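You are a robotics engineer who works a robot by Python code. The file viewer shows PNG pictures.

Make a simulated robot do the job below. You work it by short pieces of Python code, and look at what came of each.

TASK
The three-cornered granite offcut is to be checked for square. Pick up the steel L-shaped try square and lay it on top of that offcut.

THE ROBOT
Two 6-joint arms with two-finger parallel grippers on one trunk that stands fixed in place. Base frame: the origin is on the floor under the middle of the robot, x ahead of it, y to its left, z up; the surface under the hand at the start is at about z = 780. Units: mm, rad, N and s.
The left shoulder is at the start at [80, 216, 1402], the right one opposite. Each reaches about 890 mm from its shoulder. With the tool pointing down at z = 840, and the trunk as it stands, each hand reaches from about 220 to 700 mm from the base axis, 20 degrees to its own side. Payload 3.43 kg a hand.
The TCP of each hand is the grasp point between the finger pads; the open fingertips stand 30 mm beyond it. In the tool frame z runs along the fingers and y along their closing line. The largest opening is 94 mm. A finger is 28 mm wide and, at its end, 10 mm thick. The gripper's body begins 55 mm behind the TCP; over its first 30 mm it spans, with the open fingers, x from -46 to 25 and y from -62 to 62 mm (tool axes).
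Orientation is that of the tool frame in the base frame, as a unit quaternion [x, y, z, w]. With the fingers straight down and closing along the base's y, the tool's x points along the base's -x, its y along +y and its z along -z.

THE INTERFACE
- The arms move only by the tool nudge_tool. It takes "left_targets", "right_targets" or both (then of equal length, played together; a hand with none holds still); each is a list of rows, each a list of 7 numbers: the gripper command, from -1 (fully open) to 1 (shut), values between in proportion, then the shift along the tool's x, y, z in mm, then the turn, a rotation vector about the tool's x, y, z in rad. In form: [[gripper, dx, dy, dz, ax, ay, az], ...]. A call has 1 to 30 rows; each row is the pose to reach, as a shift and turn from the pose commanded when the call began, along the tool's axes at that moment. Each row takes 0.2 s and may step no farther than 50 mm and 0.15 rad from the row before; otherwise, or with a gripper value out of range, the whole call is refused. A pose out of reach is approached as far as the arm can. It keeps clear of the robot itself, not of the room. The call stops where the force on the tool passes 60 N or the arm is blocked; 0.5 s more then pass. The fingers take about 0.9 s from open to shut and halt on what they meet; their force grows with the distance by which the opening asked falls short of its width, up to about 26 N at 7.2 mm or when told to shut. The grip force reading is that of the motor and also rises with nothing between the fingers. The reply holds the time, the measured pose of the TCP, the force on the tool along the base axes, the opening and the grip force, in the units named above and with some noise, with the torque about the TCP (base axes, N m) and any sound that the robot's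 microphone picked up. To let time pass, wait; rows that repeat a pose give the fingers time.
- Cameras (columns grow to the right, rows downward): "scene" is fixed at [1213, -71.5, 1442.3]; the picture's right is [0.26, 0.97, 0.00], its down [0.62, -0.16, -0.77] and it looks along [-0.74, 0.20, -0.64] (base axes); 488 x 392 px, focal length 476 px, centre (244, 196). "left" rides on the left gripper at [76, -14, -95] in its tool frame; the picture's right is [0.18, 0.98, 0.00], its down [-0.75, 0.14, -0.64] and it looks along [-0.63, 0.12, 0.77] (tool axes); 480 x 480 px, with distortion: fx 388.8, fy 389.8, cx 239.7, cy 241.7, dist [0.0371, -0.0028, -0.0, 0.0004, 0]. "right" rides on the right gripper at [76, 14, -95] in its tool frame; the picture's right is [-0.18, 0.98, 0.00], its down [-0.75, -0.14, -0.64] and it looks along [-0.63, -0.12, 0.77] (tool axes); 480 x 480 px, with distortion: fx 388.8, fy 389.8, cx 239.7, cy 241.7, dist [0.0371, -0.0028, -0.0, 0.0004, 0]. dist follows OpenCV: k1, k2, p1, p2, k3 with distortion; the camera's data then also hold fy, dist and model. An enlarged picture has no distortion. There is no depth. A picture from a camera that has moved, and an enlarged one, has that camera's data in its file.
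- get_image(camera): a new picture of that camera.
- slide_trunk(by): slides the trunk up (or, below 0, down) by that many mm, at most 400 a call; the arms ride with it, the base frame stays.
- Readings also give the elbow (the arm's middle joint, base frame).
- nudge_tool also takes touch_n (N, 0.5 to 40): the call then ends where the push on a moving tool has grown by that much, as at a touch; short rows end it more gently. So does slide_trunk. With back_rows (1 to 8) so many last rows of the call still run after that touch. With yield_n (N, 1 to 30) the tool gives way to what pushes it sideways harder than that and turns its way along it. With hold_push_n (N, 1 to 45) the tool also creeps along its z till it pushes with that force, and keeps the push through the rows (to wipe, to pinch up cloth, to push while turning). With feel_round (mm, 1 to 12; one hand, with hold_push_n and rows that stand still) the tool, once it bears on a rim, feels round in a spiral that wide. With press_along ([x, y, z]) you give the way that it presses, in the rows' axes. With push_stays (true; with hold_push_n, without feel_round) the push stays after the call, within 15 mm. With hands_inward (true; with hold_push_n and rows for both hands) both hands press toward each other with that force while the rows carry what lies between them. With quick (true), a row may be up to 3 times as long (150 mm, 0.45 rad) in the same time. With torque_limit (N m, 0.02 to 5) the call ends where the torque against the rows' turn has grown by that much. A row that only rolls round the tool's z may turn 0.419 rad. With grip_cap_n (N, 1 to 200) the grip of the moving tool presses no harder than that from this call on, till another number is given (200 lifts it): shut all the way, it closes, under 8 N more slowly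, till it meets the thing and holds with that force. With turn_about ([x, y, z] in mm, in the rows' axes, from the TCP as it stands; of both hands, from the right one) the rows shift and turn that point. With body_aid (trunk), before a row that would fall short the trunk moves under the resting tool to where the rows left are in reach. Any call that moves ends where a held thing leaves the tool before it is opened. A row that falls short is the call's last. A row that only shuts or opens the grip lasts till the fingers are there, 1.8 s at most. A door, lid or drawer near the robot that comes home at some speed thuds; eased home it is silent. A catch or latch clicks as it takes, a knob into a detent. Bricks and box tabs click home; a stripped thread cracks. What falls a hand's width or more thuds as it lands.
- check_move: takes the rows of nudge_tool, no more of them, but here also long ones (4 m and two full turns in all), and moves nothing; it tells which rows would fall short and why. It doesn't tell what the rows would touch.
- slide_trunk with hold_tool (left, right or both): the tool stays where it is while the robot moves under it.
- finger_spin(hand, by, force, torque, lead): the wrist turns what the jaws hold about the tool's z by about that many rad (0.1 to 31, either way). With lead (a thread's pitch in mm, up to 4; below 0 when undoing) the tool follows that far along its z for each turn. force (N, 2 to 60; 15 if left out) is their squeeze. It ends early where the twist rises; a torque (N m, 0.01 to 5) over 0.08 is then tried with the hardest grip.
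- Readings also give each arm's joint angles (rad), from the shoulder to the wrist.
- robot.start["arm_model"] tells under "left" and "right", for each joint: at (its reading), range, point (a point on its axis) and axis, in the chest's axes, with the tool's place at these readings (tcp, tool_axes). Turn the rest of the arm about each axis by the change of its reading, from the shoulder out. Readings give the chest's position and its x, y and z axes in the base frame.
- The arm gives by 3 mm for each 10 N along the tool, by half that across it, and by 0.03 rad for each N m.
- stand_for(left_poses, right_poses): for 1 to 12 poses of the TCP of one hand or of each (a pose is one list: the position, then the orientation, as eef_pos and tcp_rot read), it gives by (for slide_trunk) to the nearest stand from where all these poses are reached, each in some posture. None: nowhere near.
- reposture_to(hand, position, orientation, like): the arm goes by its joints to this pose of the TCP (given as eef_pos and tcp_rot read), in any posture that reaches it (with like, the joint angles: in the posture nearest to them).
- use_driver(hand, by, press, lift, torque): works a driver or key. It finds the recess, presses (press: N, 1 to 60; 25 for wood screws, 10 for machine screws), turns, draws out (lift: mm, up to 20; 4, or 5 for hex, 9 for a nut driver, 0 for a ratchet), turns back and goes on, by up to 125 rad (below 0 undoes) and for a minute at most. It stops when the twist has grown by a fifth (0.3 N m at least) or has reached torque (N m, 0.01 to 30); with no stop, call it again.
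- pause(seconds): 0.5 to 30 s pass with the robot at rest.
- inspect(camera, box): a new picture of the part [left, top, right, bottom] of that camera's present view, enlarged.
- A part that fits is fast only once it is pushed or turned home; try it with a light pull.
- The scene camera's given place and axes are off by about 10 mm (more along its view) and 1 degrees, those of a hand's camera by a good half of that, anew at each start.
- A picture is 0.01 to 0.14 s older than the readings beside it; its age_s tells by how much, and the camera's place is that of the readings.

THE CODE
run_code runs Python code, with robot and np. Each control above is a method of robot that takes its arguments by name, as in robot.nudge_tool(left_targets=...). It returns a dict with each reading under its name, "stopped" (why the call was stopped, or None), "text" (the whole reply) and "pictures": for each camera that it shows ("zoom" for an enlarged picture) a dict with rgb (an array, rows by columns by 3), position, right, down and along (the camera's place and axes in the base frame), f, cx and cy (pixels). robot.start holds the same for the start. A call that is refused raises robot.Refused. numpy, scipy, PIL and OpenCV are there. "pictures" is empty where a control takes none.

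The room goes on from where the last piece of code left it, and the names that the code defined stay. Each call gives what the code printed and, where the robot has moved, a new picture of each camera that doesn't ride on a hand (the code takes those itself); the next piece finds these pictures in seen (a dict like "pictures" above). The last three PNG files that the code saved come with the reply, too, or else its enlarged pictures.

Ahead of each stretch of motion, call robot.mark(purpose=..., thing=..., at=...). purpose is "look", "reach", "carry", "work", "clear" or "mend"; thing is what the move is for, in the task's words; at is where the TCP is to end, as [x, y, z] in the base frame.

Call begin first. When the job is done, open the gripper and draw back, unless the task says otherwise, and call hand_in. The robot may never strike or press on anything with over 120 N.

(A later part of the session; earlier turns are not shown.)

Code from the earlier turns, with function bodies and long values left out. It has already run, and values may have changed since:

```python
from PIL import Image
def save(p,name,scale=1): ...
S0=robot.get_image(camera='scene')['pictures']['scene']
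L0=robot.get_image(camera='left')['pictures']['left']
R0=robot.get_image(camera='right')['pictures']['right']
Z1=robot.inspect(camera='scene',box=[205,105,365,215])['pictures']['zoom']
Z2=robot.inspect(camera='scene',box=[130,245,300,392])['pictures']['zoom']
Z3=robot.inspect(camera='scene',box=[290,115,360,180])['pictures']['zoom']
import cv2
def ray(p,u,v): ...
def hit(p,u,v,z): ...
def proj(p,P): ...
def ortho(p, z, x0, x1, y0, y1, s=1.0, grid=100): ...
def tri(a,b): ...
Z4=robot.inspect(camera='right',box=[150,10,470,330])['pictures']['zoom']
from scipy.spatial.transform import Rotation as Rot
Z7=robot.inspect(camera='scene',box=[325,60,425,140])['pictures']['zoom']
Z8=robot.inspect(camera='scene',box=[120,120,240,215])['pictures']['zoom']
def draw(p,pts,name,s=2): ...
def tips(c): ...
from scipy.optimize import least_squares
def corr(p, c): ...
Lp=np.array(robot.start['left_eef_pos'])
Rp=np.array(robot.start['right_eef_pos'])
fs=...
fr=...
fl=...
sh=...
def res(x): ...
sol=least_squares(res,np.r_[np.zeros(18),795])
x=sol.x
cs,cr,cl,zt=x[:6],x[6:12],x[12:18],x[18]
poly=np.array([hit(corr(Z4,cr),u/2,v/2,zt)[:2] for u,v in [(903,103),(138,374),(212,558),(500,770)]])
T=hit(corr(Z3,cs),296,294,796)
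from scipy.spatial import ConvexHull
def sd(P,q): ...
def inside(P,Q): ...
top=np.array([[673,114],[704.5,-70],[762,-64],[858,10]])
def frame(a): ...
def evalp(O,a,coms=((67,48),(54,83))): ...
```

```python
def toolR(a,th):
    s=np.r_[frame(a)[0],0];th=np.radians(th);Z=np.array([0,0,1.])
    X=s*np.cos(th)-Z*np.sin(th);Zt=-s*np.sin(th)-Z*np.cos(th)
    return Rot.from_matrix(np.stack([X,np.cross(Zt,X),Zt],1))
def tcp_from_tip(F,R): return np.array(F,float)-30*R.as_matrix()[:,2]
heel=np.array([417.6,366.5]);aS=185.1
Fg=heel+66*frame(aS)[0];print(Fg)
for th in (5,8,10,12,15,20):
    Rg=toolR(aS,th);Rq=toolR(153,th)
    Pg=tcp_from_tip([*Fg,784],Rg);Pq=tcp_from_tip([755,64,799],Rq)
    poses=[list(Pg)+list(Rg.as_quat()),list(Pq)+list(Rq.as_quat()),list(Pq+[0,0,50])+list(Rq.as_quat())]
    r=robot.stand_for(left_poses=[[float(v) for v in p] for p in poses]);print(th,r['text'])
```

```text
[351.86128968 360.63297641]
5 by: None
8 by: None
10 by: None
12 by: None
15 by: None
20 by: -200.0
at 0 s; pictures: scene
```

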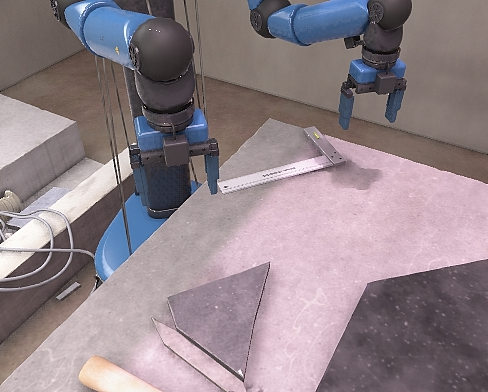

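```python
def pose(P,R): return [float(v) for v in list(P)+list(R.as_quat())]
for th in (5,8,10,12,15,18,20):
    Rg=toolR(aS,th);Rq=toolR(153,th)
    Pg=tcp_from_tip([*Fg,784],Rg);Pq=tcp_from_tip([755,64,799],Rq)
    print(th,robot.stand_for(left_poses=[pose(Pg,Rg)])['text'],robot.stand_for(left_poses=[pose(Pq,Rq)])['text'],robot.stand_for(left_poses=[pose(Pq+[0,0,50],Rq)])['text'])
AM=robot.start['arm_model']
def fk(side,q):
    m=AM[side];T=np.eye(4)
    pts=[]
    for i in range(7):
        ax=np.array(m['axis'][i]);pt=np.array(m['point'][i])
        pts.append(T[:3,:3]@pt+T[:3,3])
        if np.linalg.norm(ax)<0.5: continue
        R=Rot.from_rotvec(ax/np.linalg.norm(ax)*(q[i]-m['at'][i])).as_matrix()
        A=np.eye(4);A[:3,:3]=R;A[:3,3]=pt-R@pt;T=T@A
    return T[:3,:3]@m['tcp']+T[:3,3],T[:3,:3]@np.array(m['tool_axes']).T,pts
def ik(side,P,R,zc,q0=None):
    m=AM[side];q0=np.array(m['at'] if q0 is None else q0)
    def f(q):
        p,r,_=fk(side,q);return np.r_[p+[0,0,zc]-P,300*Rot.from_matrix(r@R.as_matrix().T).as_rotvec(),q[2]]
    s=least_squares(f,q0);return s.x,np.linalg.norm(s.fun),fk(side,s.x)[2][3]+[0,0,zc]
for th in (10,12,15):
  for dz in (0,-100,-150,-200,-250):
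    Rg=toolR(aS,th);Rq=toolR(153,th)
    Pg=tcp_from_tip([*Fg,784],Rg);Pq=tcp_from_tip([755,64,799],Rq)
    a=ik('left',Pg,Rg,1402+dz);b=ik('left',Pq,Rq,1402+dz)
    print(th,dz,a[0].round(2),a[1].round(),a[2].round(),'|',b[0].round(2),b[1].round(),b[2].round())
```

```text
5 by: 0.0 by: None by: None
8 by: 0.0 by: None by: None
10 by: 0.0 by: None by: None
12 by: 0.0 by: -300.0 by: -300.0
15 by: 0.0 by: -300.0 by: -300.0
18 by: 100.0 by: -300.0 by: -300.0
20 by: 100.0 by: -300.0 by: -300.0
10 0 [ 0.55 -0.23 -0.    1.84  0.08 -1.45 -0.46] 0.0 [  39.  191. 1041.] | [-0.21  0.93  0.    0.22  0.05 -0.9  -0.29] 60.0 [ 387.  151. 1217.]
10 -100 [ 0.55 -0.21  0.    2.13  0.08 -1.77 -0.44] 0.0 [ 46. 195. 940.] | [-0.21  1.07  0.    0.22  0.05 -1.09 -0.28] 20.0 [ 408.  147. 1160.]
10 -150 [ 0.55 -0.16  0.    2.26  0.08 -1.94 -0.42] 0.0 [ 61. 204. 889.] | [-0.21  1.14 -0.    0.22  0.05 -1.18 -0.28] 5.0 [ 417.  145. 1135.]
10 -200 [ 0.55 -0.09  0.    2.36  0.09 -2.12 -0.41] 0.0 [ 84. 218. 838.] | [-0.21  1.06  0.    0.54  0.05 -1.44 -0.27] 0.0 [ 407.  147. 1057.]
10 -250 [ 0.55  0.02 -0.    2.45  0.1  -2.31 -0.38] 0.0 [117. 238. 791.] | [-0.21  1.06 -0.    0.7   0.05 -1.59 -0.26] 0.0 [ 407.  147. 1007.]
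12 0 [ 0.56 -0.25 -0.    1.85  0.1  -1.41 -0.48] 0.0 [  34.  187. 1042.] | [-0.2   0.93  0.    0.22  0.07 -0.87 -0.3 ] 55.0 [ 386.  152. 1215.]
12 -100 [ 0.56 -0.23 -0.    2.15  0.1  -1.73 -0.45] 0.0 [ 40. 190. 941.] | [-0.2   1.06  0.    0.22  0.06 -1.06 -0.29] 14.0 [ 408.  148. 1159.]
12 -150 [ 0.56 -0.19  0.    2.27  0.1  -1.9  -0.43] 0.0 [ 54. 199. 889.] | [-0.2   1.07 -0.    0.35  0.06 -1.22 -0.28] 0.0 [ 409.  148. 1112.]
12 -200 [ 0.56 -0.11 -0.    2.38  0.11 -2.08 -0.41] 0.0 [ 77. 214. 838.] | [-0.2   1.    0.    0.65  0.06 -1.45 -0.27] 0.0 [ 398.  150. 1038.]
12 -250 [ 0.56 -0.   -0.    2.47  0.12 -2.27 -0.38] 0.0 [110. 235. 790.] | [-0.2   1.01 -0.    0.79  0.06 -1.6  -0.26] 0.0 [400. 150. 992.]
15 0 [ 0.58 -0.28  0.    1.86  0.13 -1.35 -0.51] 0.0 [  26.  180. 1044.] | [-0.2   0.92  0.    0.22  0.09 -0.82 -0.32] 48.0 [ 384.  154. 1212.]
15 -100 [ 0.58 -0.26 -0.    2.17  0.12 -1.67 -0.47] 0.0 [ 31. 183. 943.] | [-0.2   1.06  0.    0.22  0.08 -1.01 -0.31] 6.0 [ 407.  150. 1156.]
15 -150 [ 0.58 -0.22 -0.    2.29  0.13 -1.84 -0.45] 0.0 [ 44. 192. 890.] | [-0.2   0.95  0.    0.58  0.07 -1.29 -0.29] 0.0 [ 391.  153. 1073.]
15 -200 [ 0.58 -0.14 -0.    2.4   0.14 -2.02 -0.42] 0.0 [ 67. 207. 838.] | [-0.2   0.94 -0.    0.78  0.07 -1.46 -0.27] 0.0 [ 387.  154. 1017.]
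15 -250 [ 0.58 -0.04  0.    2.49  0.15 -2.22 -0.39] 0.0 [100. 229. 789.] | [-0.2   0.96  0.    0.89  0.07 -1.6  -0.26] 0.0 [391. 153. 974.]
at 0 s; pictures: scene
```

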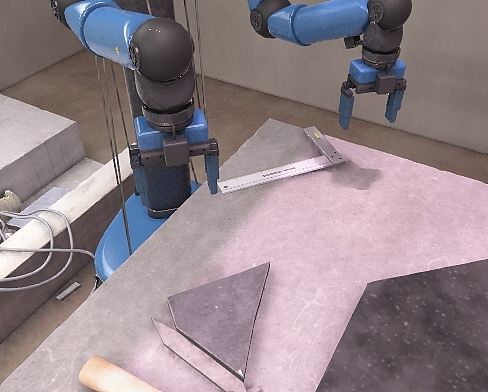

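```python
TH=15
cmd={s:(np.array(robot.start[s+'_eef_pos'],float),Rot.from_quat(robot.start[s+'_tcp_rot'])) for s in ('left','right')}
def rows_from(side,poses,grips):
    P0,R0_=cmd[side];out=[]
    for (P,R),g in zip(poses,grips):
        out.append([float(g)]+[float(v) for v in R0_.inv().apply(P-P0)]+[float(v) for v in (R0_.inv()*R).as_rotvec()])
    return out
def ease(n):
    t=np.arange(1,n+1)/n;return 0.5-0.5*np.cos(np.pi*t)
def bez(pts,u):
    pts=[np.array(p,float) for p in pts]
    while len(pts)>1: pts=[a*(1-u)+b*u for a,b in zip(pts[:-1],pts[1:])]
    return pts[0]
def path(side,ctrl,R1,n,rot=(0,1)):
    P0,Ra=cmd[side];pts=[P0]+list(ctrl);dv=(Ra.inv()*R1).as_rotvec()
    us=np.linspace(0,1,400);C=np.array([bez(pts,u) for u in us]);L=np.r_[0,np.cumsum(np.linalg.norm(np.diff(C,axis=0),axis=1))]
    out=[]
    for e in ease(n):
        u=np.interp(e*L[-1],L,us);w=np.clip((e-rot[0])/(rot[1]-rot[0]),0,1)
        out.append((bez(pts,u),Ra*Rot.from_rotvec(dv*w)))
    return out
def gcmd(mm): return 1-2*mm/94
def show(r):
    print(r['text'])
Rg=toolR(aS,TH);Pg=tcp_from_tip([*Fg,785],Rg);Ppre=Pg-55*Rg.as_matrix()[:,2]
n=13
pl=path('left',[Ppre+[10,5,45],Ppre],Rg,n)
Ppark=np.array([545,-365,1020.]);Rpark=toolR(180,12)
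pr=path('right',[[630,-220,1015],Ppark],Rpark,n)
rl=rows_from('left',pl,-1+(gcmd(62)+1)*ease(n));rr=rows_from('right',pr,[-1]*n)
print(Ppre,np.abs(np.diff(np.array(rr)[:,1:4],axis=0)).max())
print(robot.check_move(left_targets=rl,right_targets=rr)['text'])
print(ik('right',Ppark,Rpark,1402))
```

```text
[329.9487659  358.67733576 867.10369523] 41.10958413249861
left hand would fall short: row 11, 12, 13 (row 11: the arm would meet the robot's body; short by 6.0 mm and 0.017 rad; the last pose is in reach with the trunk moved by -100.0 mm; with body_aid the robot looks for a place from which the rows are in reach)
(array([ 3.39282389e-01,  3.61844063e-01, -7.84096433e-28,  1.79259681e+00,
        7.46468698e-02, -1.95587233e+00, -3.04457452e-01]), np.float64(2.545129221757763e-13), array([ 233.34539542, -269.91649787, 1076.37954726]))
at 0 s; pictures: scene
```

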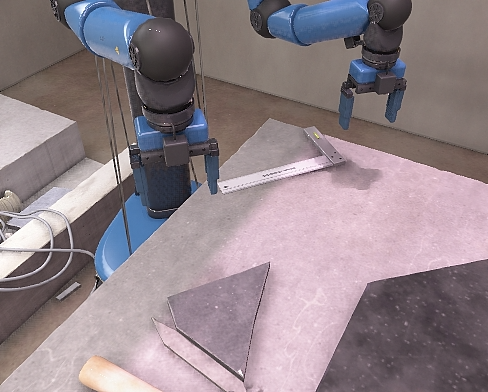

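```python
def chk(side,poses):
    rows=rows_from(side,poses,[-1]*len(poses))
    return robot.check_move(**{side+'_targets':rows})['text']
for th in (10,12,13,15):
  for dz in (0,100,150):
    Rg=toolR(aS,th);Pg=tcp_from_tip([*Fg,785+dz],Rg)
    Rq=toolR(153,th);Pq=tcp_from_tip([755,64,800+dz],Rq)
    print(th,dz,chk('left',[(Pg+[0,0,55],Rg),(Pg,Rg),(Pg+[10,0,40],Rg)])[:230])
for th in (10,12,13,15):
  for dz in (150,180,210,250):
    Rq=toolR(153,th);Pq=tcp_from_tip([755,64,800+dz],Rq)
    print('place',th,dz,chk('left',[(Pq+[0,0,30],Rq),(Pq,Rq)])[:230])
```

```text
10 0 every row is in reach
10 100 every row is in reach
10 150 left hand would fall short: row 1, 2, 3 (row 1: joint 5 at its end (1 is at the shoulder); short by 130.0 mm and 0.157 rad; the last pose is in reach with the trunk moved by 50.0 mm; with body_aid the robot looks for a place from 
12 0 every row is in reach
12 100 every row is in reach
12 150 left hand would fall short: row 1, 3 (row 1: joint 5 at its end (1 is at the shoulder); short by 131.0 mm and 0.209 rad; the last pose is in reach with the trunk moved by 50.0 mm; with body_aid the robot looks for a place from whi
13 0 every row is in reach
13 100 every row is in reach
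13 150 left hand would fall short: row 1 (row 1: joint 5 at its end (1 is at the shoulder); short by 131.0 mm and 0.209 rad; the last pose is in reach with the trunk moved by 50.0 mm; with body_aid the robot looks for a place from which 
15 0 every row is in reach
15 100 every row is in reach
15 150 left hand would fall short: row 1 (row 1: joint 5 at its end (1 is at the shoulder); short by 132.0 mm and 0.262 rad; another posture of the arm reaches the last pose; with body_aid the robot looks for a place from which the rows 
place 10 150 left hand would fall short: row 2 (row 2: the arm is stretched; short by 10.0 mm and 0.0 rad; the last pose is in reach with the trunk moved by -50.0 mm; with body_aid the robot looks for a place from which the rows are in reach)
place 10 180 every row is in reach
place 10 210 every row is in reach
place 10 250 left hand would fall short: row 1 (row 1: joint 5 at its end (1 is at the shoulder); short by 424.0 mm and 0.471 rad; another posture of the arm reaches the last pose; with body_aid the robot looks for a place from which the rows 
place 12 150 every row is in reach
place 12 180 every row is in reach
place 12 210 every row is in reach
place 12 250 left hand would fall short: row 1 (row 1: joint 5 at its end (1 is at the shoulder); short by 423.0 mm and 0.489 rad; another posture of the arm reaches the last pose; with body_aid the robot looks for a place from which the rows 
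place 13 150 every row is in reach
place 13 180 every row is in reach
place 13 210 every row is in reach
place 13 250 left hand would fall short: row 1 (row 1: joint 5 at its end (1 is at the shoulder); short by 422.0 mm and 0.489 rad; another posture of the arm reaches the last pose; with body_aid the robot looks for a place from which the rows 
place 15 150 every row is in reach
place 15 180 every row is in reach
place 15 210 every row is in reach
place 15 250 left hand would fall short: row 1 (row 1: joint 5 at its end (1 is at the shoulder); short by 409.0 mm and 0.489 rad; another posture of the arm reaches the last pose; with body_aid the robot looks for a place from which the rows
at 0 s; pictures: scene
```

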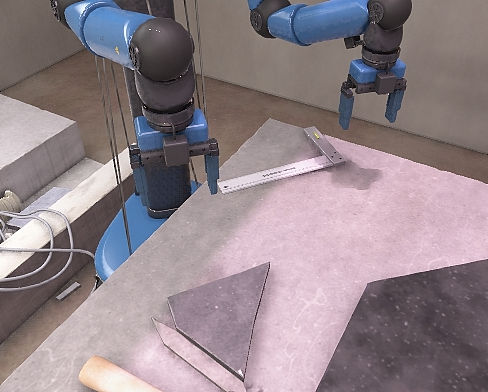

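```python
TH=12
Rg=toolR(aS,TH);Pg=tcp_from_tip([*Fg,784.5],Rg);Ppre=Pg+[0,0,55]
n=13
pl=path('left',[Ppre+[15,5,45],Ppre],Rg,n)
pr=path('right',[[630,-220,1015],Ppark],Rpark,n)
rl=rows_from('left',pl,-1+(gcmd(62)+1)*ease(n));rr=rows_from('right',pr,[-1]*n)
c=robot.check_move(left_targets=rl,right_targets=rr)['text'];print(c)
if c.startswith('every'):
    robot.mark(purpose='reach',thing='steel try square',at=[float(v) for v in Ppre])
    r=robot.nudge_tool(left_targets=rl,right_targets=rr);show(r)
    cmd['left']=pl[-1];cmd['right']=pr[-1]
    L1=robot.get_image(camera='left')['pictures']['left'];R1=robot.get_image(camera='right')['pictures']['right']
    save(L1,'l1.png',2);save(R1,'r1.png')
    Z9=robot.inspect(camera='scene',box=[280,85,380,185])['pictures']['zoom'];save(Z9,'z9.png',2)
```

```text
every row is in reach
t: 3.1
left_eef_pos: [345.2, 360.2, 868.7]
left_tcp_rot: [-0.044, 0.994, 0.004, 0.102]
left_ft_force: [0.8, -0.9, 0.1]
left_ft_torque: [-0.02, -0.03, 0.0]
left_finger_gap: 62.3
left_grasp_force: 0.1
left_joint angles: [0.562, -0.25, 0.0, 2.025, 0.094, -1.592, -0.464]
left_elbow: [35.3, 186.1, 1041.5]
right_eef_pos: [546.6, -365.5, 1022.5]
right_tcp_rot: [-0.001, 0.995, -0.001, 0.104]
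right_ft_force: [-0.4, -0.8, 0.6]
right_ft_torque: [0.01, -0.04, -0.02]
right_finger_gap: 93.6
right_grasp_force: 0.0
right_joint angles: [0.339, 0.365, 0.0, 1.799, 0.075, -1.962, -0.305]
right_elbow: [231.2, -271.3, 1076.2]
left joints allow a turn about the tool's z of: [2.443, -3.316]
right joints allow a turn about the tool's z of: [3.316, -2.618]
trunk travel left (down, up): [-733.0, 107.0]
chest position: [-0.3, -0.6, 1402.1]
chest axes: [[1.0, 0.0, -0.0001], [0.0, 1.0, 0.0], [0.0001, 0.0, 1.0]]
at 3 s; pictures: scene, l1.png, r1.png, z9.png
```

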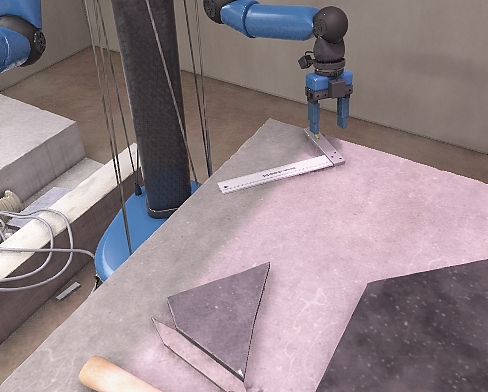

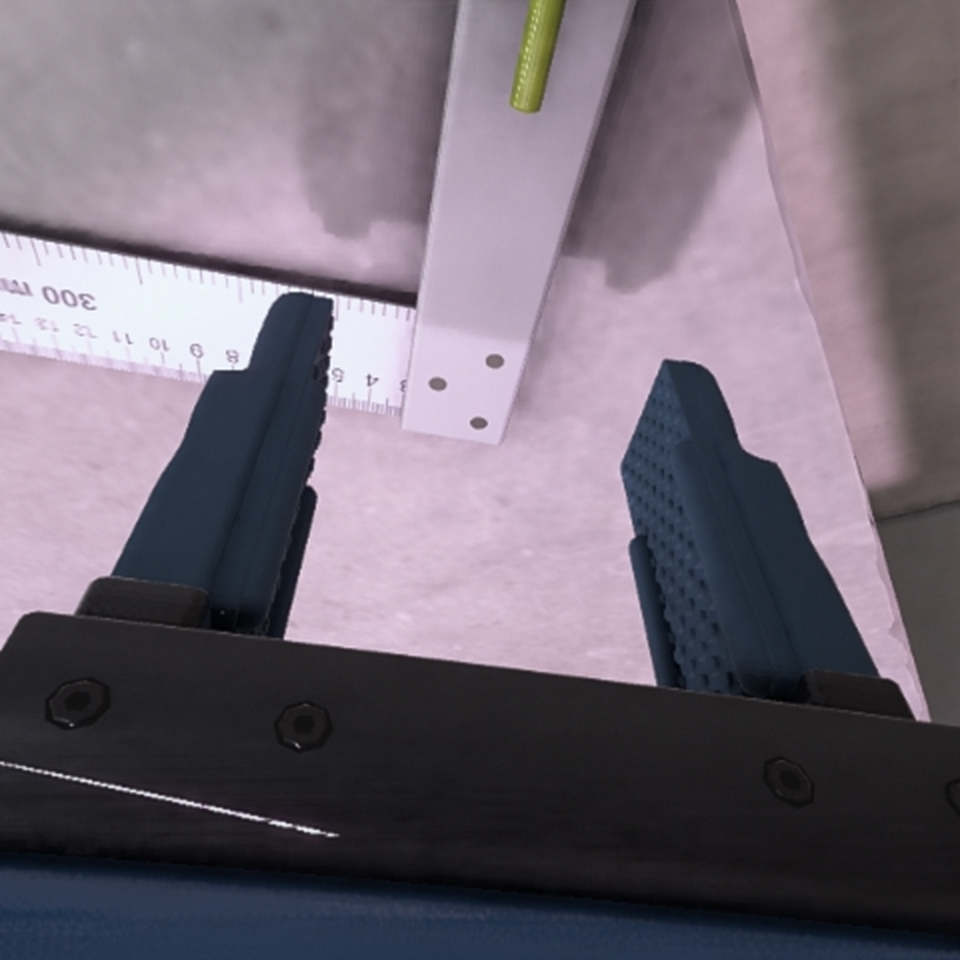

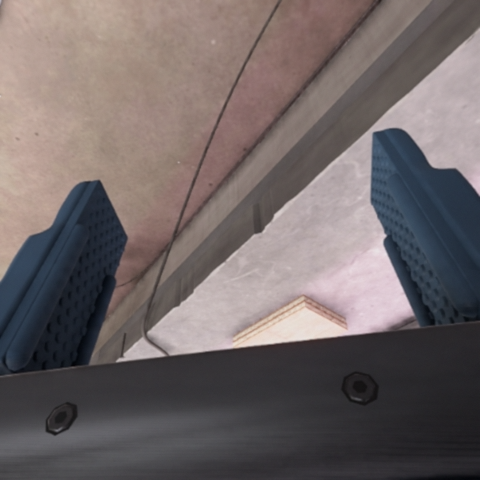

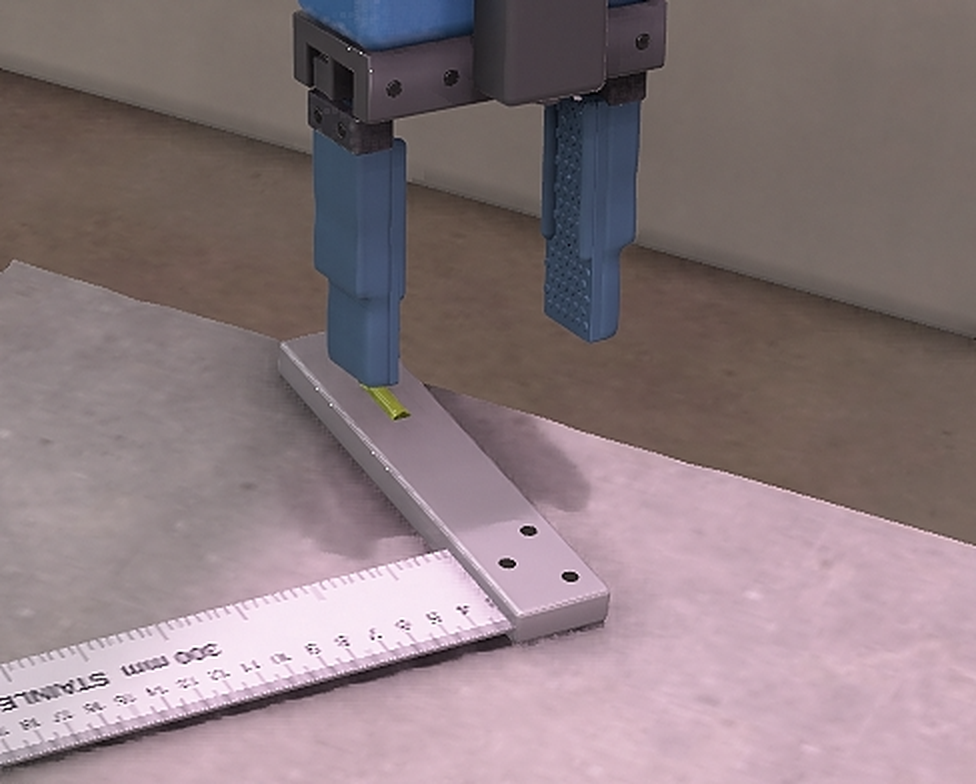

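```python
Ls=corr(L1,cl);Ss=corr(Z9,cs)
for a,b in [((494,361),(528,530)),((437,384),(507,563)),((479,423),(570,576)),((402,429),(517,615)),((502,444),(608,591))]:
    print(tri((Ls,a[0]/2,a[1]/2),(Ss,b[0]/2,b[1]/2)),tri((L1,a[0]/2,a[1]/2),(Ss,b[0]/2,b[1]/2)))
for z in (790,793):
  for cam in (Ls,L1):
    e=[hit(cam,u/2,v/2,z)[:2] for u,v in [(457,0),(402,429),(637,0),(502,444),(415,307)]]
    print(z,np.round(e,1).tolist(),np.degrees(np.arctan2(*(e[0]-e[1])[::-1])).round(1),np.degrees(np.arctan2(*(e[2]-e[3])[::-1])).round(1))
# ruler scale: inch marks 25.4 apart
for z in (782,786,790):
    q=[hit(Ls,u/2,v/2,z)[:2] for u,v in [(34,240),(138,258),(240,276),(338,293)]];print(z,np.linalg.norm(np.diff(q,axis=0),axis=1).round(2))
Image.fromarray(ortho(Ls,792,290,460,270,430,5,grid=20)).save('o3.png')
```

```text
(array([382. , 370.4, 793.8]), np.float64(0.5)) (array([385. , 371. , 796.6]), np.float64(3.8))
(array([395.4, 358. , 793.2]), np.float64(0.4)) (array([398.2, 358.9, 795.8]), np.float64(4.1))
(array([406.8, 373.2, 793.3]), np.float64(0.5)) (array([409.3, 373.9, 795.9]), np.float64(3.6))
(array([418.2, 352.1, 791.4]), np.float64(0.4)) (array([420.6, 353.2, 793.7]), np.float64(5.0))
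(array([414.8, 382.4, 791.9]), np.float64(0.1)) (array([417.3, 382.9, 794.4]), np.float64(4.0))
790 [[303.6, 339.9], [419.8, 352.5], [294.5, 371.1], [416.9, 383.0], [373.9, 346.8]] -173.8 -174.4
790 [[310.9, 343.6], [426.1, 356.0], [301.9, 374.6], [423.3, 386.3], [380.5, 350.4]] -173.9 -174.5
793 [[302.5, 339.8], [416.5, 352.1], [293.6, 370.4], [413.7, 382.1], [371.4, 346.5]] -173.8 -174.4
793 [[309.8, 343.5], [422.8, 355.7], [301.0, 373.8], [420.1, 385.4], [378.1, 350.2]] -173.9 -174.5
782 [24.77 25.26 25.2 ]
786 [24.17 24.65 24.59]
790 [23.57 24.04 23.99]
at 3 s; pictures: o3.png
```

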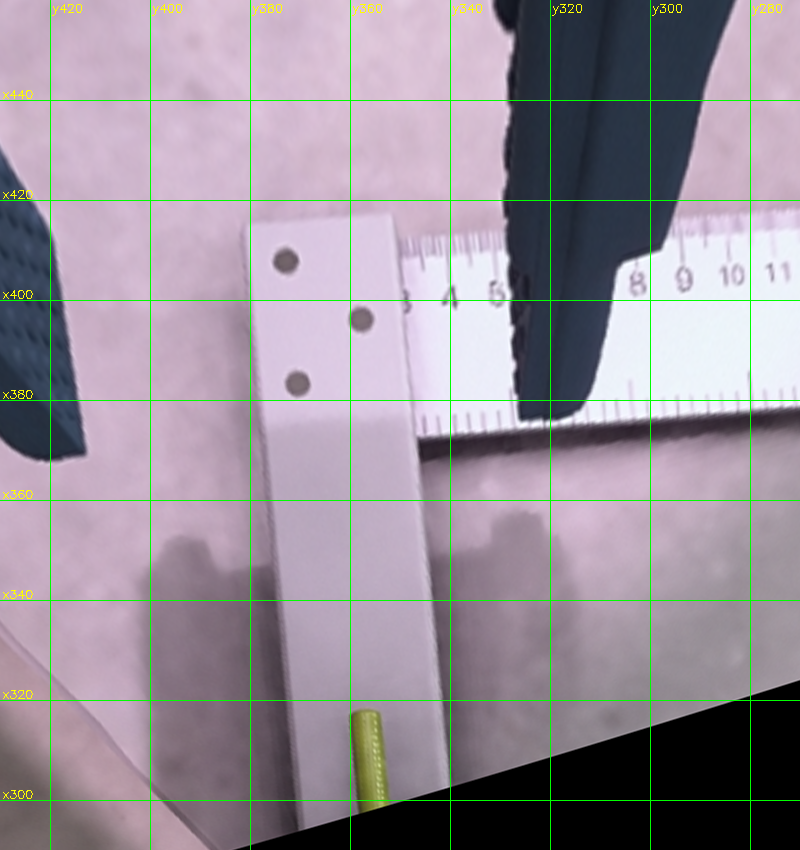

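```python
heel=np.array([415.5,367.2]);aS=185.9;GS=64
Fg=heel+GS*frame(aS)[0]
Rg=toolR(aS,TH);Pg=tcp_from_tip([*Fg,784.3],Rg)
robot.mark(purpose='reach',thing='steel try square',at=[float(v) for v in Pg])
pl=path('left',[Pg+[0,0,25],Pg],Rg,6,rot=(0,0.6))
r=robot.nudge_tool(left_targets=rows_from('left',pl,[gcmd(62)]*6),touch_n=4);show(r)
cmd['left']=pl[-1] if not r['stopped'] else (np.array(r['left_eef_pos']),Rot.from_quat(r['left_tcp_rot']))
print(Pg)
L2=robot.get_image(camera='left')['pictures']['left'];save(L2,'l2.png',2)
Z9=robot.inspect(camera='scene',box=[295,115,365,180])['pictures']['zoom'];save(Z9,'z9.png',2)
```

```text
t: 5.8
left_eef_pos: [345.3, 359.2, 812.0]
left_tcp_rot: [-0.053, 0.993, 0.004, 0.105]
left_ft_force: [-0.3, 0.0, 0.0]
left_ft_torque: [-0.03, -0.01, 0.03]
left_finger_gap: 62.3
left_grasp_force: 0.1
left_joint angles: [0.562, -0.255, 0.0, 1.854, 0.098, -1.41, -0.463]
left_elbow: [32.3, 184.2, 1040.1]
right_eef_pos: [546.7, -365.5, 1022.4]
right_tcp_rot: [-0.001, 0.995, -0.001, 0.104]
right_ft_force: [0.0, 0.1, -0.2]
right_ft_torque: [-0.04, -0.04, -0.01]
right_finger_gap: 93.6
right_grasp_force: 0.0
right_joint angles: [0.339, 0.365, 0.0, 1.798, 0.075, -1.963, -0.305]
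right_elbow: [234.7, -267.8, 1075.2]
left joints allow a turn about the tool's z of: [2.443, -3.316]
trunk travel left (down, up): [-733.0, 107.0]
chest position: [-0.2, -0.6, 1402.1]
chest axes: [[1.0, 0.0, -0.0002], [0.0, 1.0, 0.0], [0.0002, 0.0, 1.0]]
[345.63470937 359.98012454 813.64442802]
at 6 s; pictures: scene, l2.png, z9.png
```

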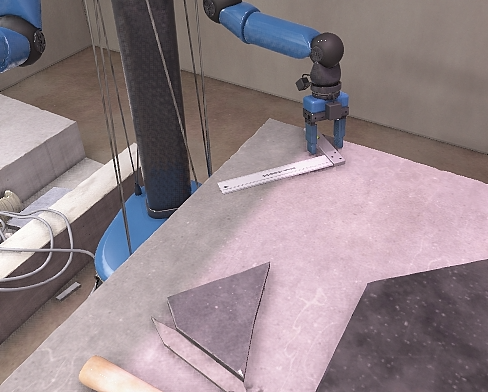

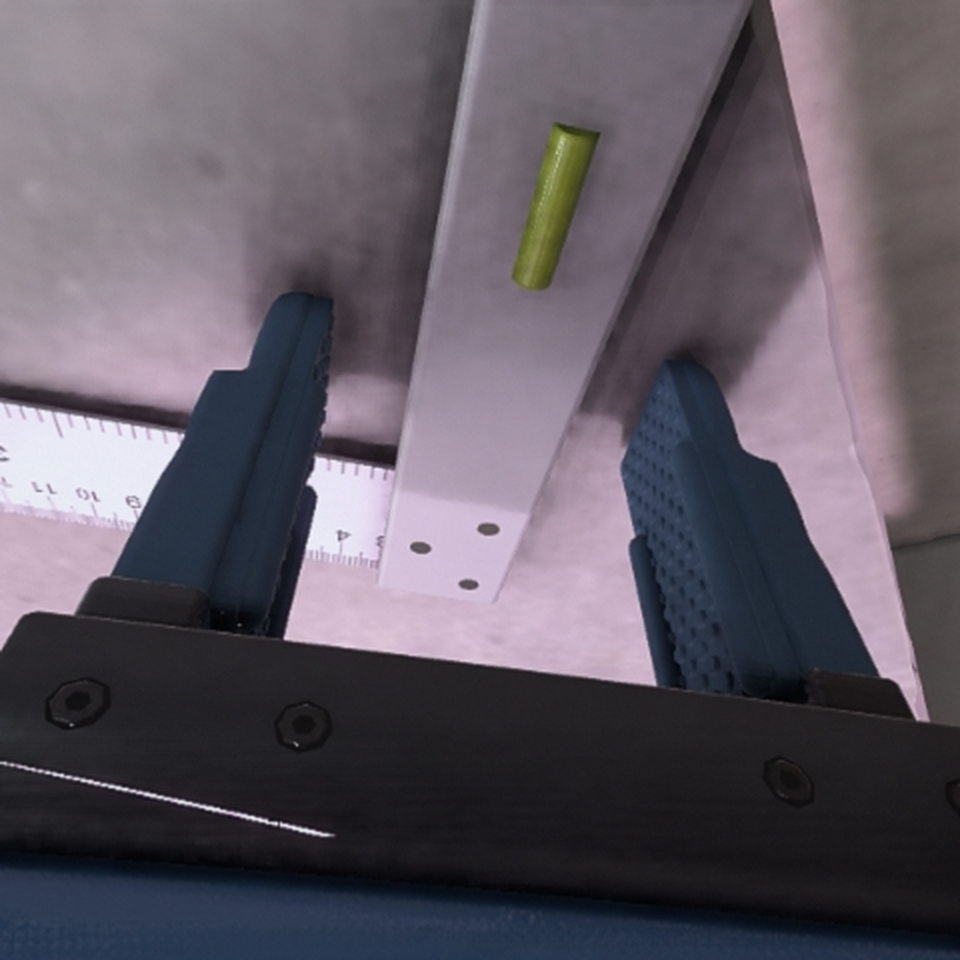

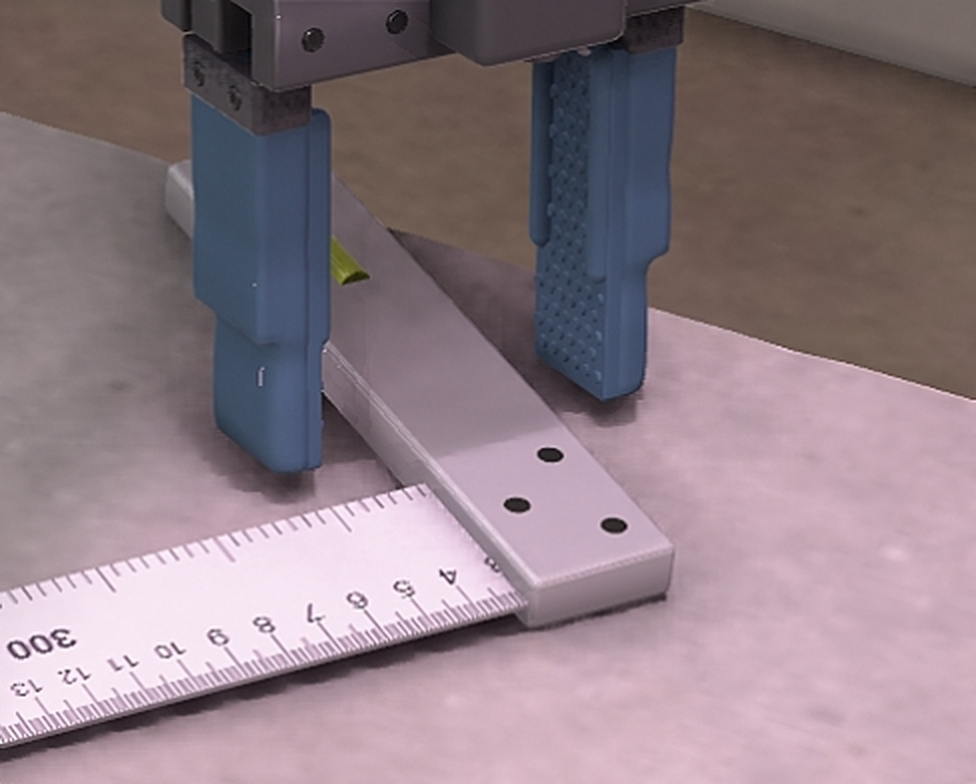

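```python
robot.mark(purpose='reach',thing='steel try square',at=[float(v) for v in Pg])
r=robot.nudge_tool(left_targets=[[1,0,0,0,0,0,0]]);show(r)
Grip=r
L3=robot.get_image(camera='left')['pictures']['left'];save(L3,'l3.png',2)
Z9=robot.inspect(camera='scene',box=[295,115,365,180])['pictures']['zoom'];save(Z9,'z9.png',2)
```

```text
t: 6.8
left_eef_pos: [345.4, 359.5, 811.9]
left_tcp_rot: [-0.053, 0.993, 0.005, 0.105]
left_ft_force: [-0.8, 0.7, 1.2]
left_mean force: [-0.12, 0.28, 0.53]
left_ft_torque: [0.02, -0.03, 0.05]
left_finger_gap: 32.0
left_grasp_force: 25.8
left_joint angles: [0.562, -0.255, 0.0, 1.852, 0.096, -1.408, -0.463]
left_elbow: [34.1, 185.8, 1043.7]
right_eef_pos: [546.6, -365.5, 1022.4]
right_tcp_rot: [-0.001, 0.995, -0.001, 0.104]
right_ft_force: [-0.6, 0.5, 0.2]
right_mean force: [0.21, 0.18, -0.1]
right_ft_torque: [0.04, -0.01, -0.01]
right_finger_gap: 93.6
right_grasp_force: 0.0
right_joint angles: [0.339, 0.365, 0.0, 1.798, 0.075, -1.963, -0.305]
right_elbow: [234.7, -267.8, 1075.2]
left joints allow a turn about the tool's z of: [2.443, -3.316]
trunk travel left (down, up): [-733.0, 107.0]
chest position: [-0.4, -0.6, 1402.1]
chest axes: [[1.0, 0.0, -0.0001], [0.0, 1.0, 0.0], [0.0001, 0.0, 1.0]]
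at 7 s; pictures: scene, l3.png, z9.png
```

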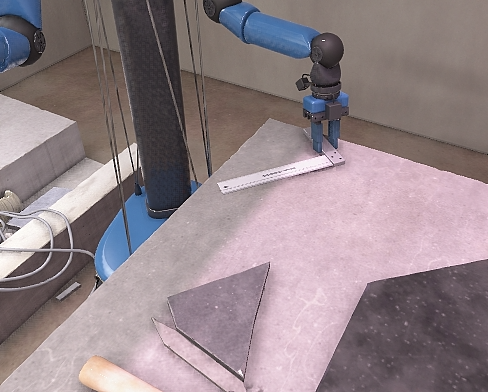

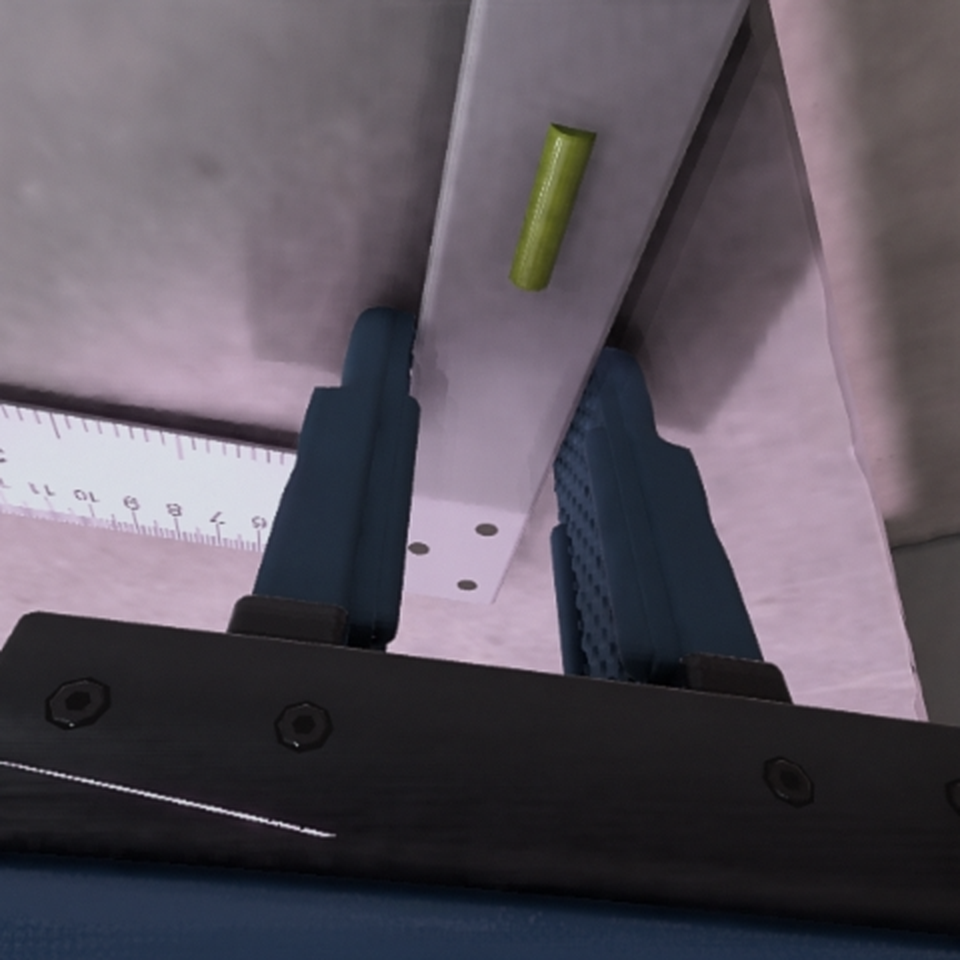

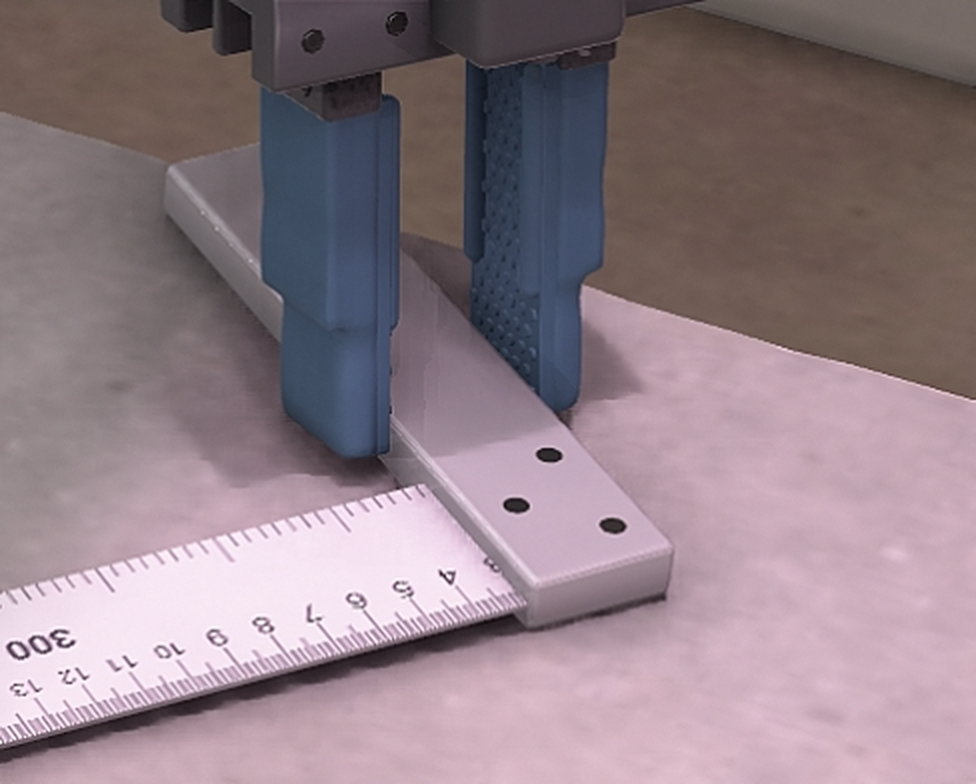

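```python
Plift=Pg+[12,-5,48]
robot.mark(purpose='carry',thing='steel try square',at=[float(v) for v in Plift])
pl=path('left',[Pg+[0,0,30],Plift],Rg,5)
r=robot.nudge_tool(left_targets=rows_from('left',pl,[1]*5));show(r)
cmd['left']=pl[-1];Lift=r
L4=robot.get_image(camera='left')['pictures']['left'];save(L4,'l4.png',2)
Z10=robot.inspect(camera='scene',box=[205,95,365,215])['pictures']['zoom'];save(Z10,'z10.png',2)
```

```text
t: 8.2
left_eef_pos: [357.4, 355.4, 861.4]
left_tcp_rot: [-0.053, 0.993, 0.007, 0.104]
left_ft_force: [0.7, -0.3, -2.6]
left_ft_torque: [0.13, 0.05, -0.03]
left_finger_gap: 31.6
left_grasp_force: 26.3
left_joint angles: [0.52, -0.232, 0.0, 1.986, 0.082, -1.562, -0.408]
left_elbow: [40.0, 194.0, 1041.9]
right_eef_pos: [546.8, -365.4, 1022.4]
right_tcp_rot: [-0.001, 0.995, -0.001, 0.104]
right_ft_force: [0.2, 0.6, 0.2]
right_ft_torque: [0.0, -0.01, 0.03]
right_finger_gap: 93.6
right_grasp_force: 0.0
right_joint angles: [0.339, 0.365, 0.0, 1.798, 0.075, -1.963, -0.305]
right_elbow: [234.7, -267.8, 1075.2]
left joints allow a turn about the tool's z of: [2.443, -3.316]
trunk travel left (down, up): [-733.0, 107.0]
chest position: [-0.2, -0.5, 1402.1]
chest axes: [[1.0, 0.0, -0.0002], [0.0, 1.0, -0.0001], [0.0002, 0.0001, 1.0]]
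at 8 s; pictures: scene, l4.png, z10.png
```

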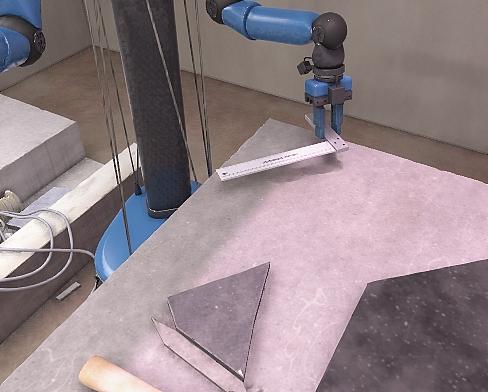

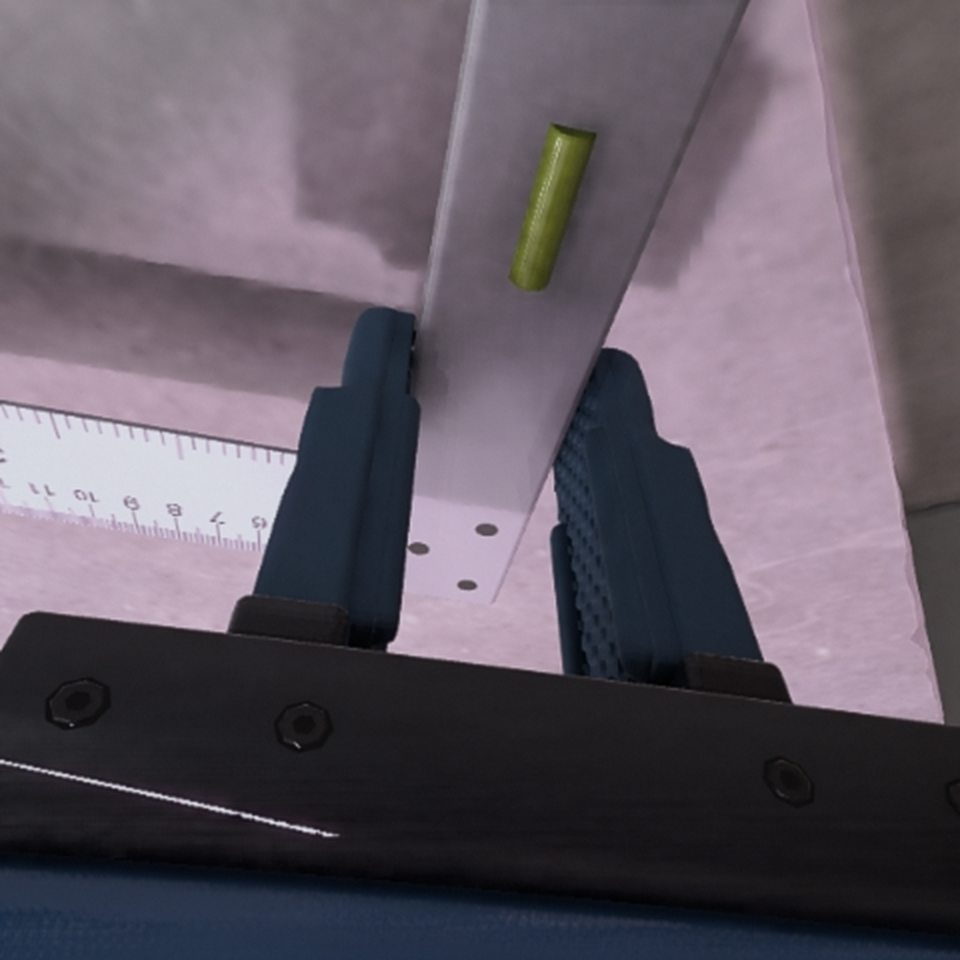

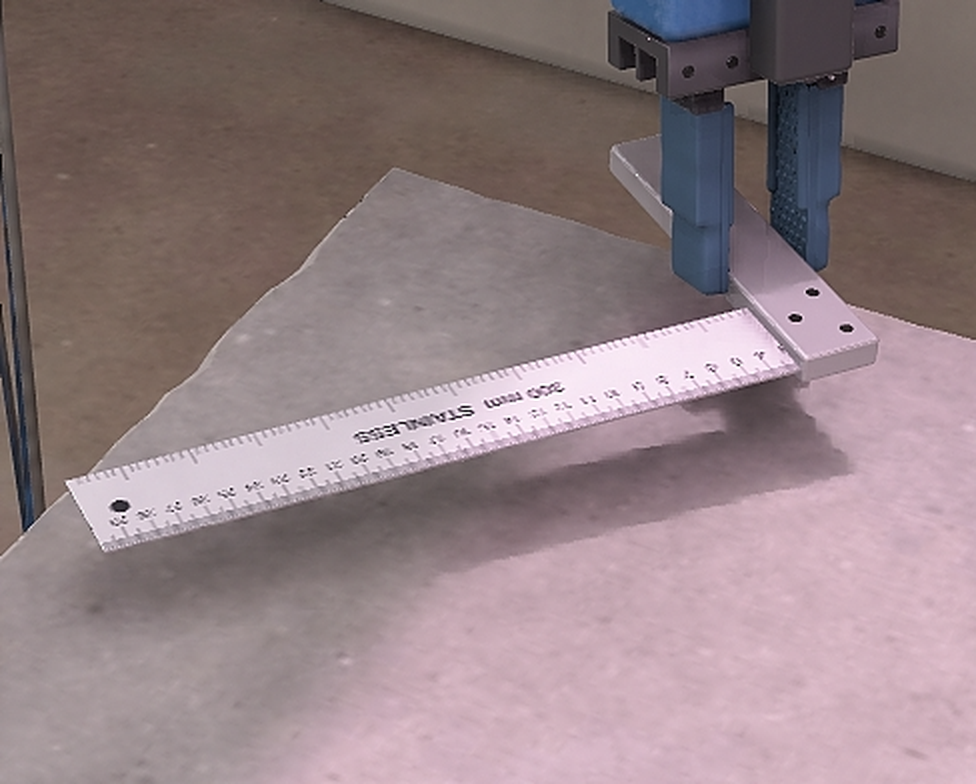

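```python
aQ=152;s,b=frame(aQ);cands=[]
for cx in range(720,800,2):
    for cy in range(-30,50,2):
        O=np.array([cx,cy])-60*s-65*b
        e=evalp(O,aQ,coms=((64,52),(50,85)))
        if e is None: continue
        cands.append((min(e['m'],e['cin'])+0.05*e['far'][1]+5*e['frac'],O,e))
cands.sort(key=lambda c:-c[0])
for c in cands[:4]: print(c[1].round(),{k:np.round(v,1).tolist() for k,v in c[2].items()})
def outline(O,a):
    s,b=frame(a);return np.array([O+u*s+v*b for u,v in [(0,0),(160,0),(160,31),(44,31),(44,300),(2,300),(2,31),(0,31)]])
def plan_img(O,a,name):
    im=ortho(corr(S0,cs),796,580,920,-260,200,2)
    pts=outline(O,a);px=np.c_[(200-pts[:,1])*2,(920-pts[:,0])*2].astype(np.int32)
    cv2.polylines(im,[px],True,(255,0,0),2)
    s,b=frame(a)
    for c in ((64,52),(50,85)):
        q=O+c[0]*s+c[1]*b;cv2.circle(im,(int((200-q[1])*2),int((920-q[0])*2)),4,(255,255,0),-1)
    Image.fromarray(im).save(name)
OQ=cands[0][1];plan_img(OQ,aQ,'plan.png')
Fq=OQ+GS*s+15.5*b
Rq=toolR(aQ,TH);Pq=tcp_from_tip([*Fq,783+15],Rq);print(Pq)
DZ=170
Phigh=Pq+[0,0,DZ+25]
n=19
pl=path('left',[[470,300,930],[650,150,Phigh[2]],Phigh],Rq,n)
rl=rows_from('left',pl,[1]*n);print(np.linalg.norm(np.diff(np.array(rl)[:,1:4],axis=0),axis=1).max())
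print(robot.check_move(left_targets=rl)['text'])
print(robot.check_move(left_targets=rows_from('left',pl+[(Pq+[0,0,DZ-5],Rq)],[1]*(n+1)))['text'])
```

```text
[811.  57.] {'m': 34.3, 'far': [34, 161], 'frac': 0.9, 'cin': 35.1, 'bb': -28.1, 'grasp': [747.7, 73.6], 'tip': [650.3, -196.9]}
[815.  55.] {'m': 34.3, 'far': [34, 158], 'frac': 0.9, 'cin': 34.9, 'bb': -24.5, 'grasp': [751.7, 71.6], 'tip': [654.3, -198.9]}
[813.  57.] {'m': 34.3, 'far': [34, 161], 'frac': 0.9, 'cin': 34.1, 'bb': -26.1, 'grasp': [749.7, 73.6], 'tip': [652.3, -196.9]}
[817.  55.] {'m': 34.3, 'far': [34, 158], 'frac': 0.9, 'cin': 33.9, 'bb': -22.5, 'grasp': [753.7, 71.6], 'tip': [656.3, -198.9]}
[742.19979818  76.51205089 827.34442802]
41.735519318200865
every row is in reach
every row is in reach
at 8 s; pictures: scene, plan.png
```

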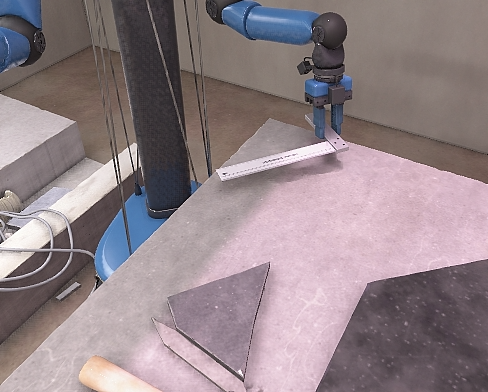

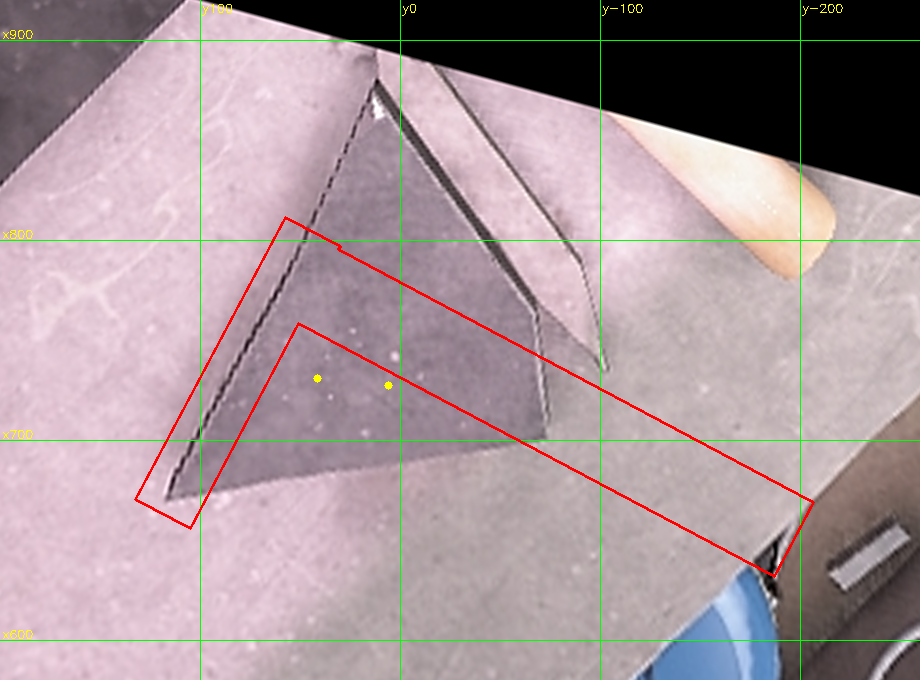

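```python
OQ=np.array([816,42.]);print(evalp(OQ,aQ,coms=((64,52),(50,85))));plan_img(OQ,aQ,'plan.png')
Fq=OQ+GS*s+15.5*b
Pq=tcp_from_tip([*Fq,783+15],Rq);print(Pq)
Phigh=Pq+[0,0,DZ+30]
pl=path('left',[[470,300,930],[650,140,Phigh[2]],Phigh],Rq,n)
rl=rows_from('left',pl,[1]*n)
c=robot.check_move(left_targets=rows_from('left',pl+[(Pq+[0,0,DZ-8],Rq)],[1]*(n+1)))['text'];print(c)
if c.startswith('every'):
    robot.mark(purpose='carry',thing='steel try square',at=[float(v) for v in Phigh])
    r=robot.nudge_tool(left_targets=rl);show(r);cmd['left']=pl[-1];High=r
    L5=robot.get_image(camera='left')['pictures']['left'];save(L5,'l5.png',2)
```

```text
{'m': 27.982357980228716, 'far': array([ 44, 149]), 'frac': 0.8536585365853658, 'cin': 37.2497555125383, 'bb': -26.244594431452235, 'grasp': array([752.21454483,  58.36049233]), 'tip': array([ 654.85073653, -212.08643191])}
[746.70729103  61.28875112 827.34442802]
every row is in reach
t: 12.8
left_eef_pos: [746.6, 61.5, 1028.7]
left_tcp_rot: [0.239, 0.965, -0.027, 0.101]
left_ft_force: [0.5, 0.4, -2.0]
left_ft_torque: [0.17, -0.05, -0.01]
left_finger_gap: 31.6
left_grasp_force: 26.4
left_joint angles: [-0.209, 0.986, 0.0, 0.695, 0.061, -1.477, -0.274]
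left_elbow: [393.1, 147.5, 1232.1]
right_eef_pos: [546.0, -364.0, 1022.3]
right_tcp_rot: [-0.001, 0.995, -0.001, 0.104]
right_ft_force: [-0.2, 0.0, 0.1]
right_ft_torque: [-0.03, -0.02, 0.02]
right_finger_gap: 93.6
right_grasp_force: 0.1
right_joint angles: [0.339, 0.365, 0.0, 1.798, 0.075, -1.963, -0.305]
right_elbow: [234.7, -267.8, 1075.2]
left joints allow a turn about the tool's z of: [2.618, -3.142]
trunk travel left (down, up): [-733.0, 107.0]
chest position: [0.8, 0.0, 1401.0]
chest axes: [[1.0, 0.0, -0.0007], [0.0, 1.0, 0.0001], [0.0007, -0.0001, 1.0]]
at 13 s; pictures: scene, plan.png, l5.png
```

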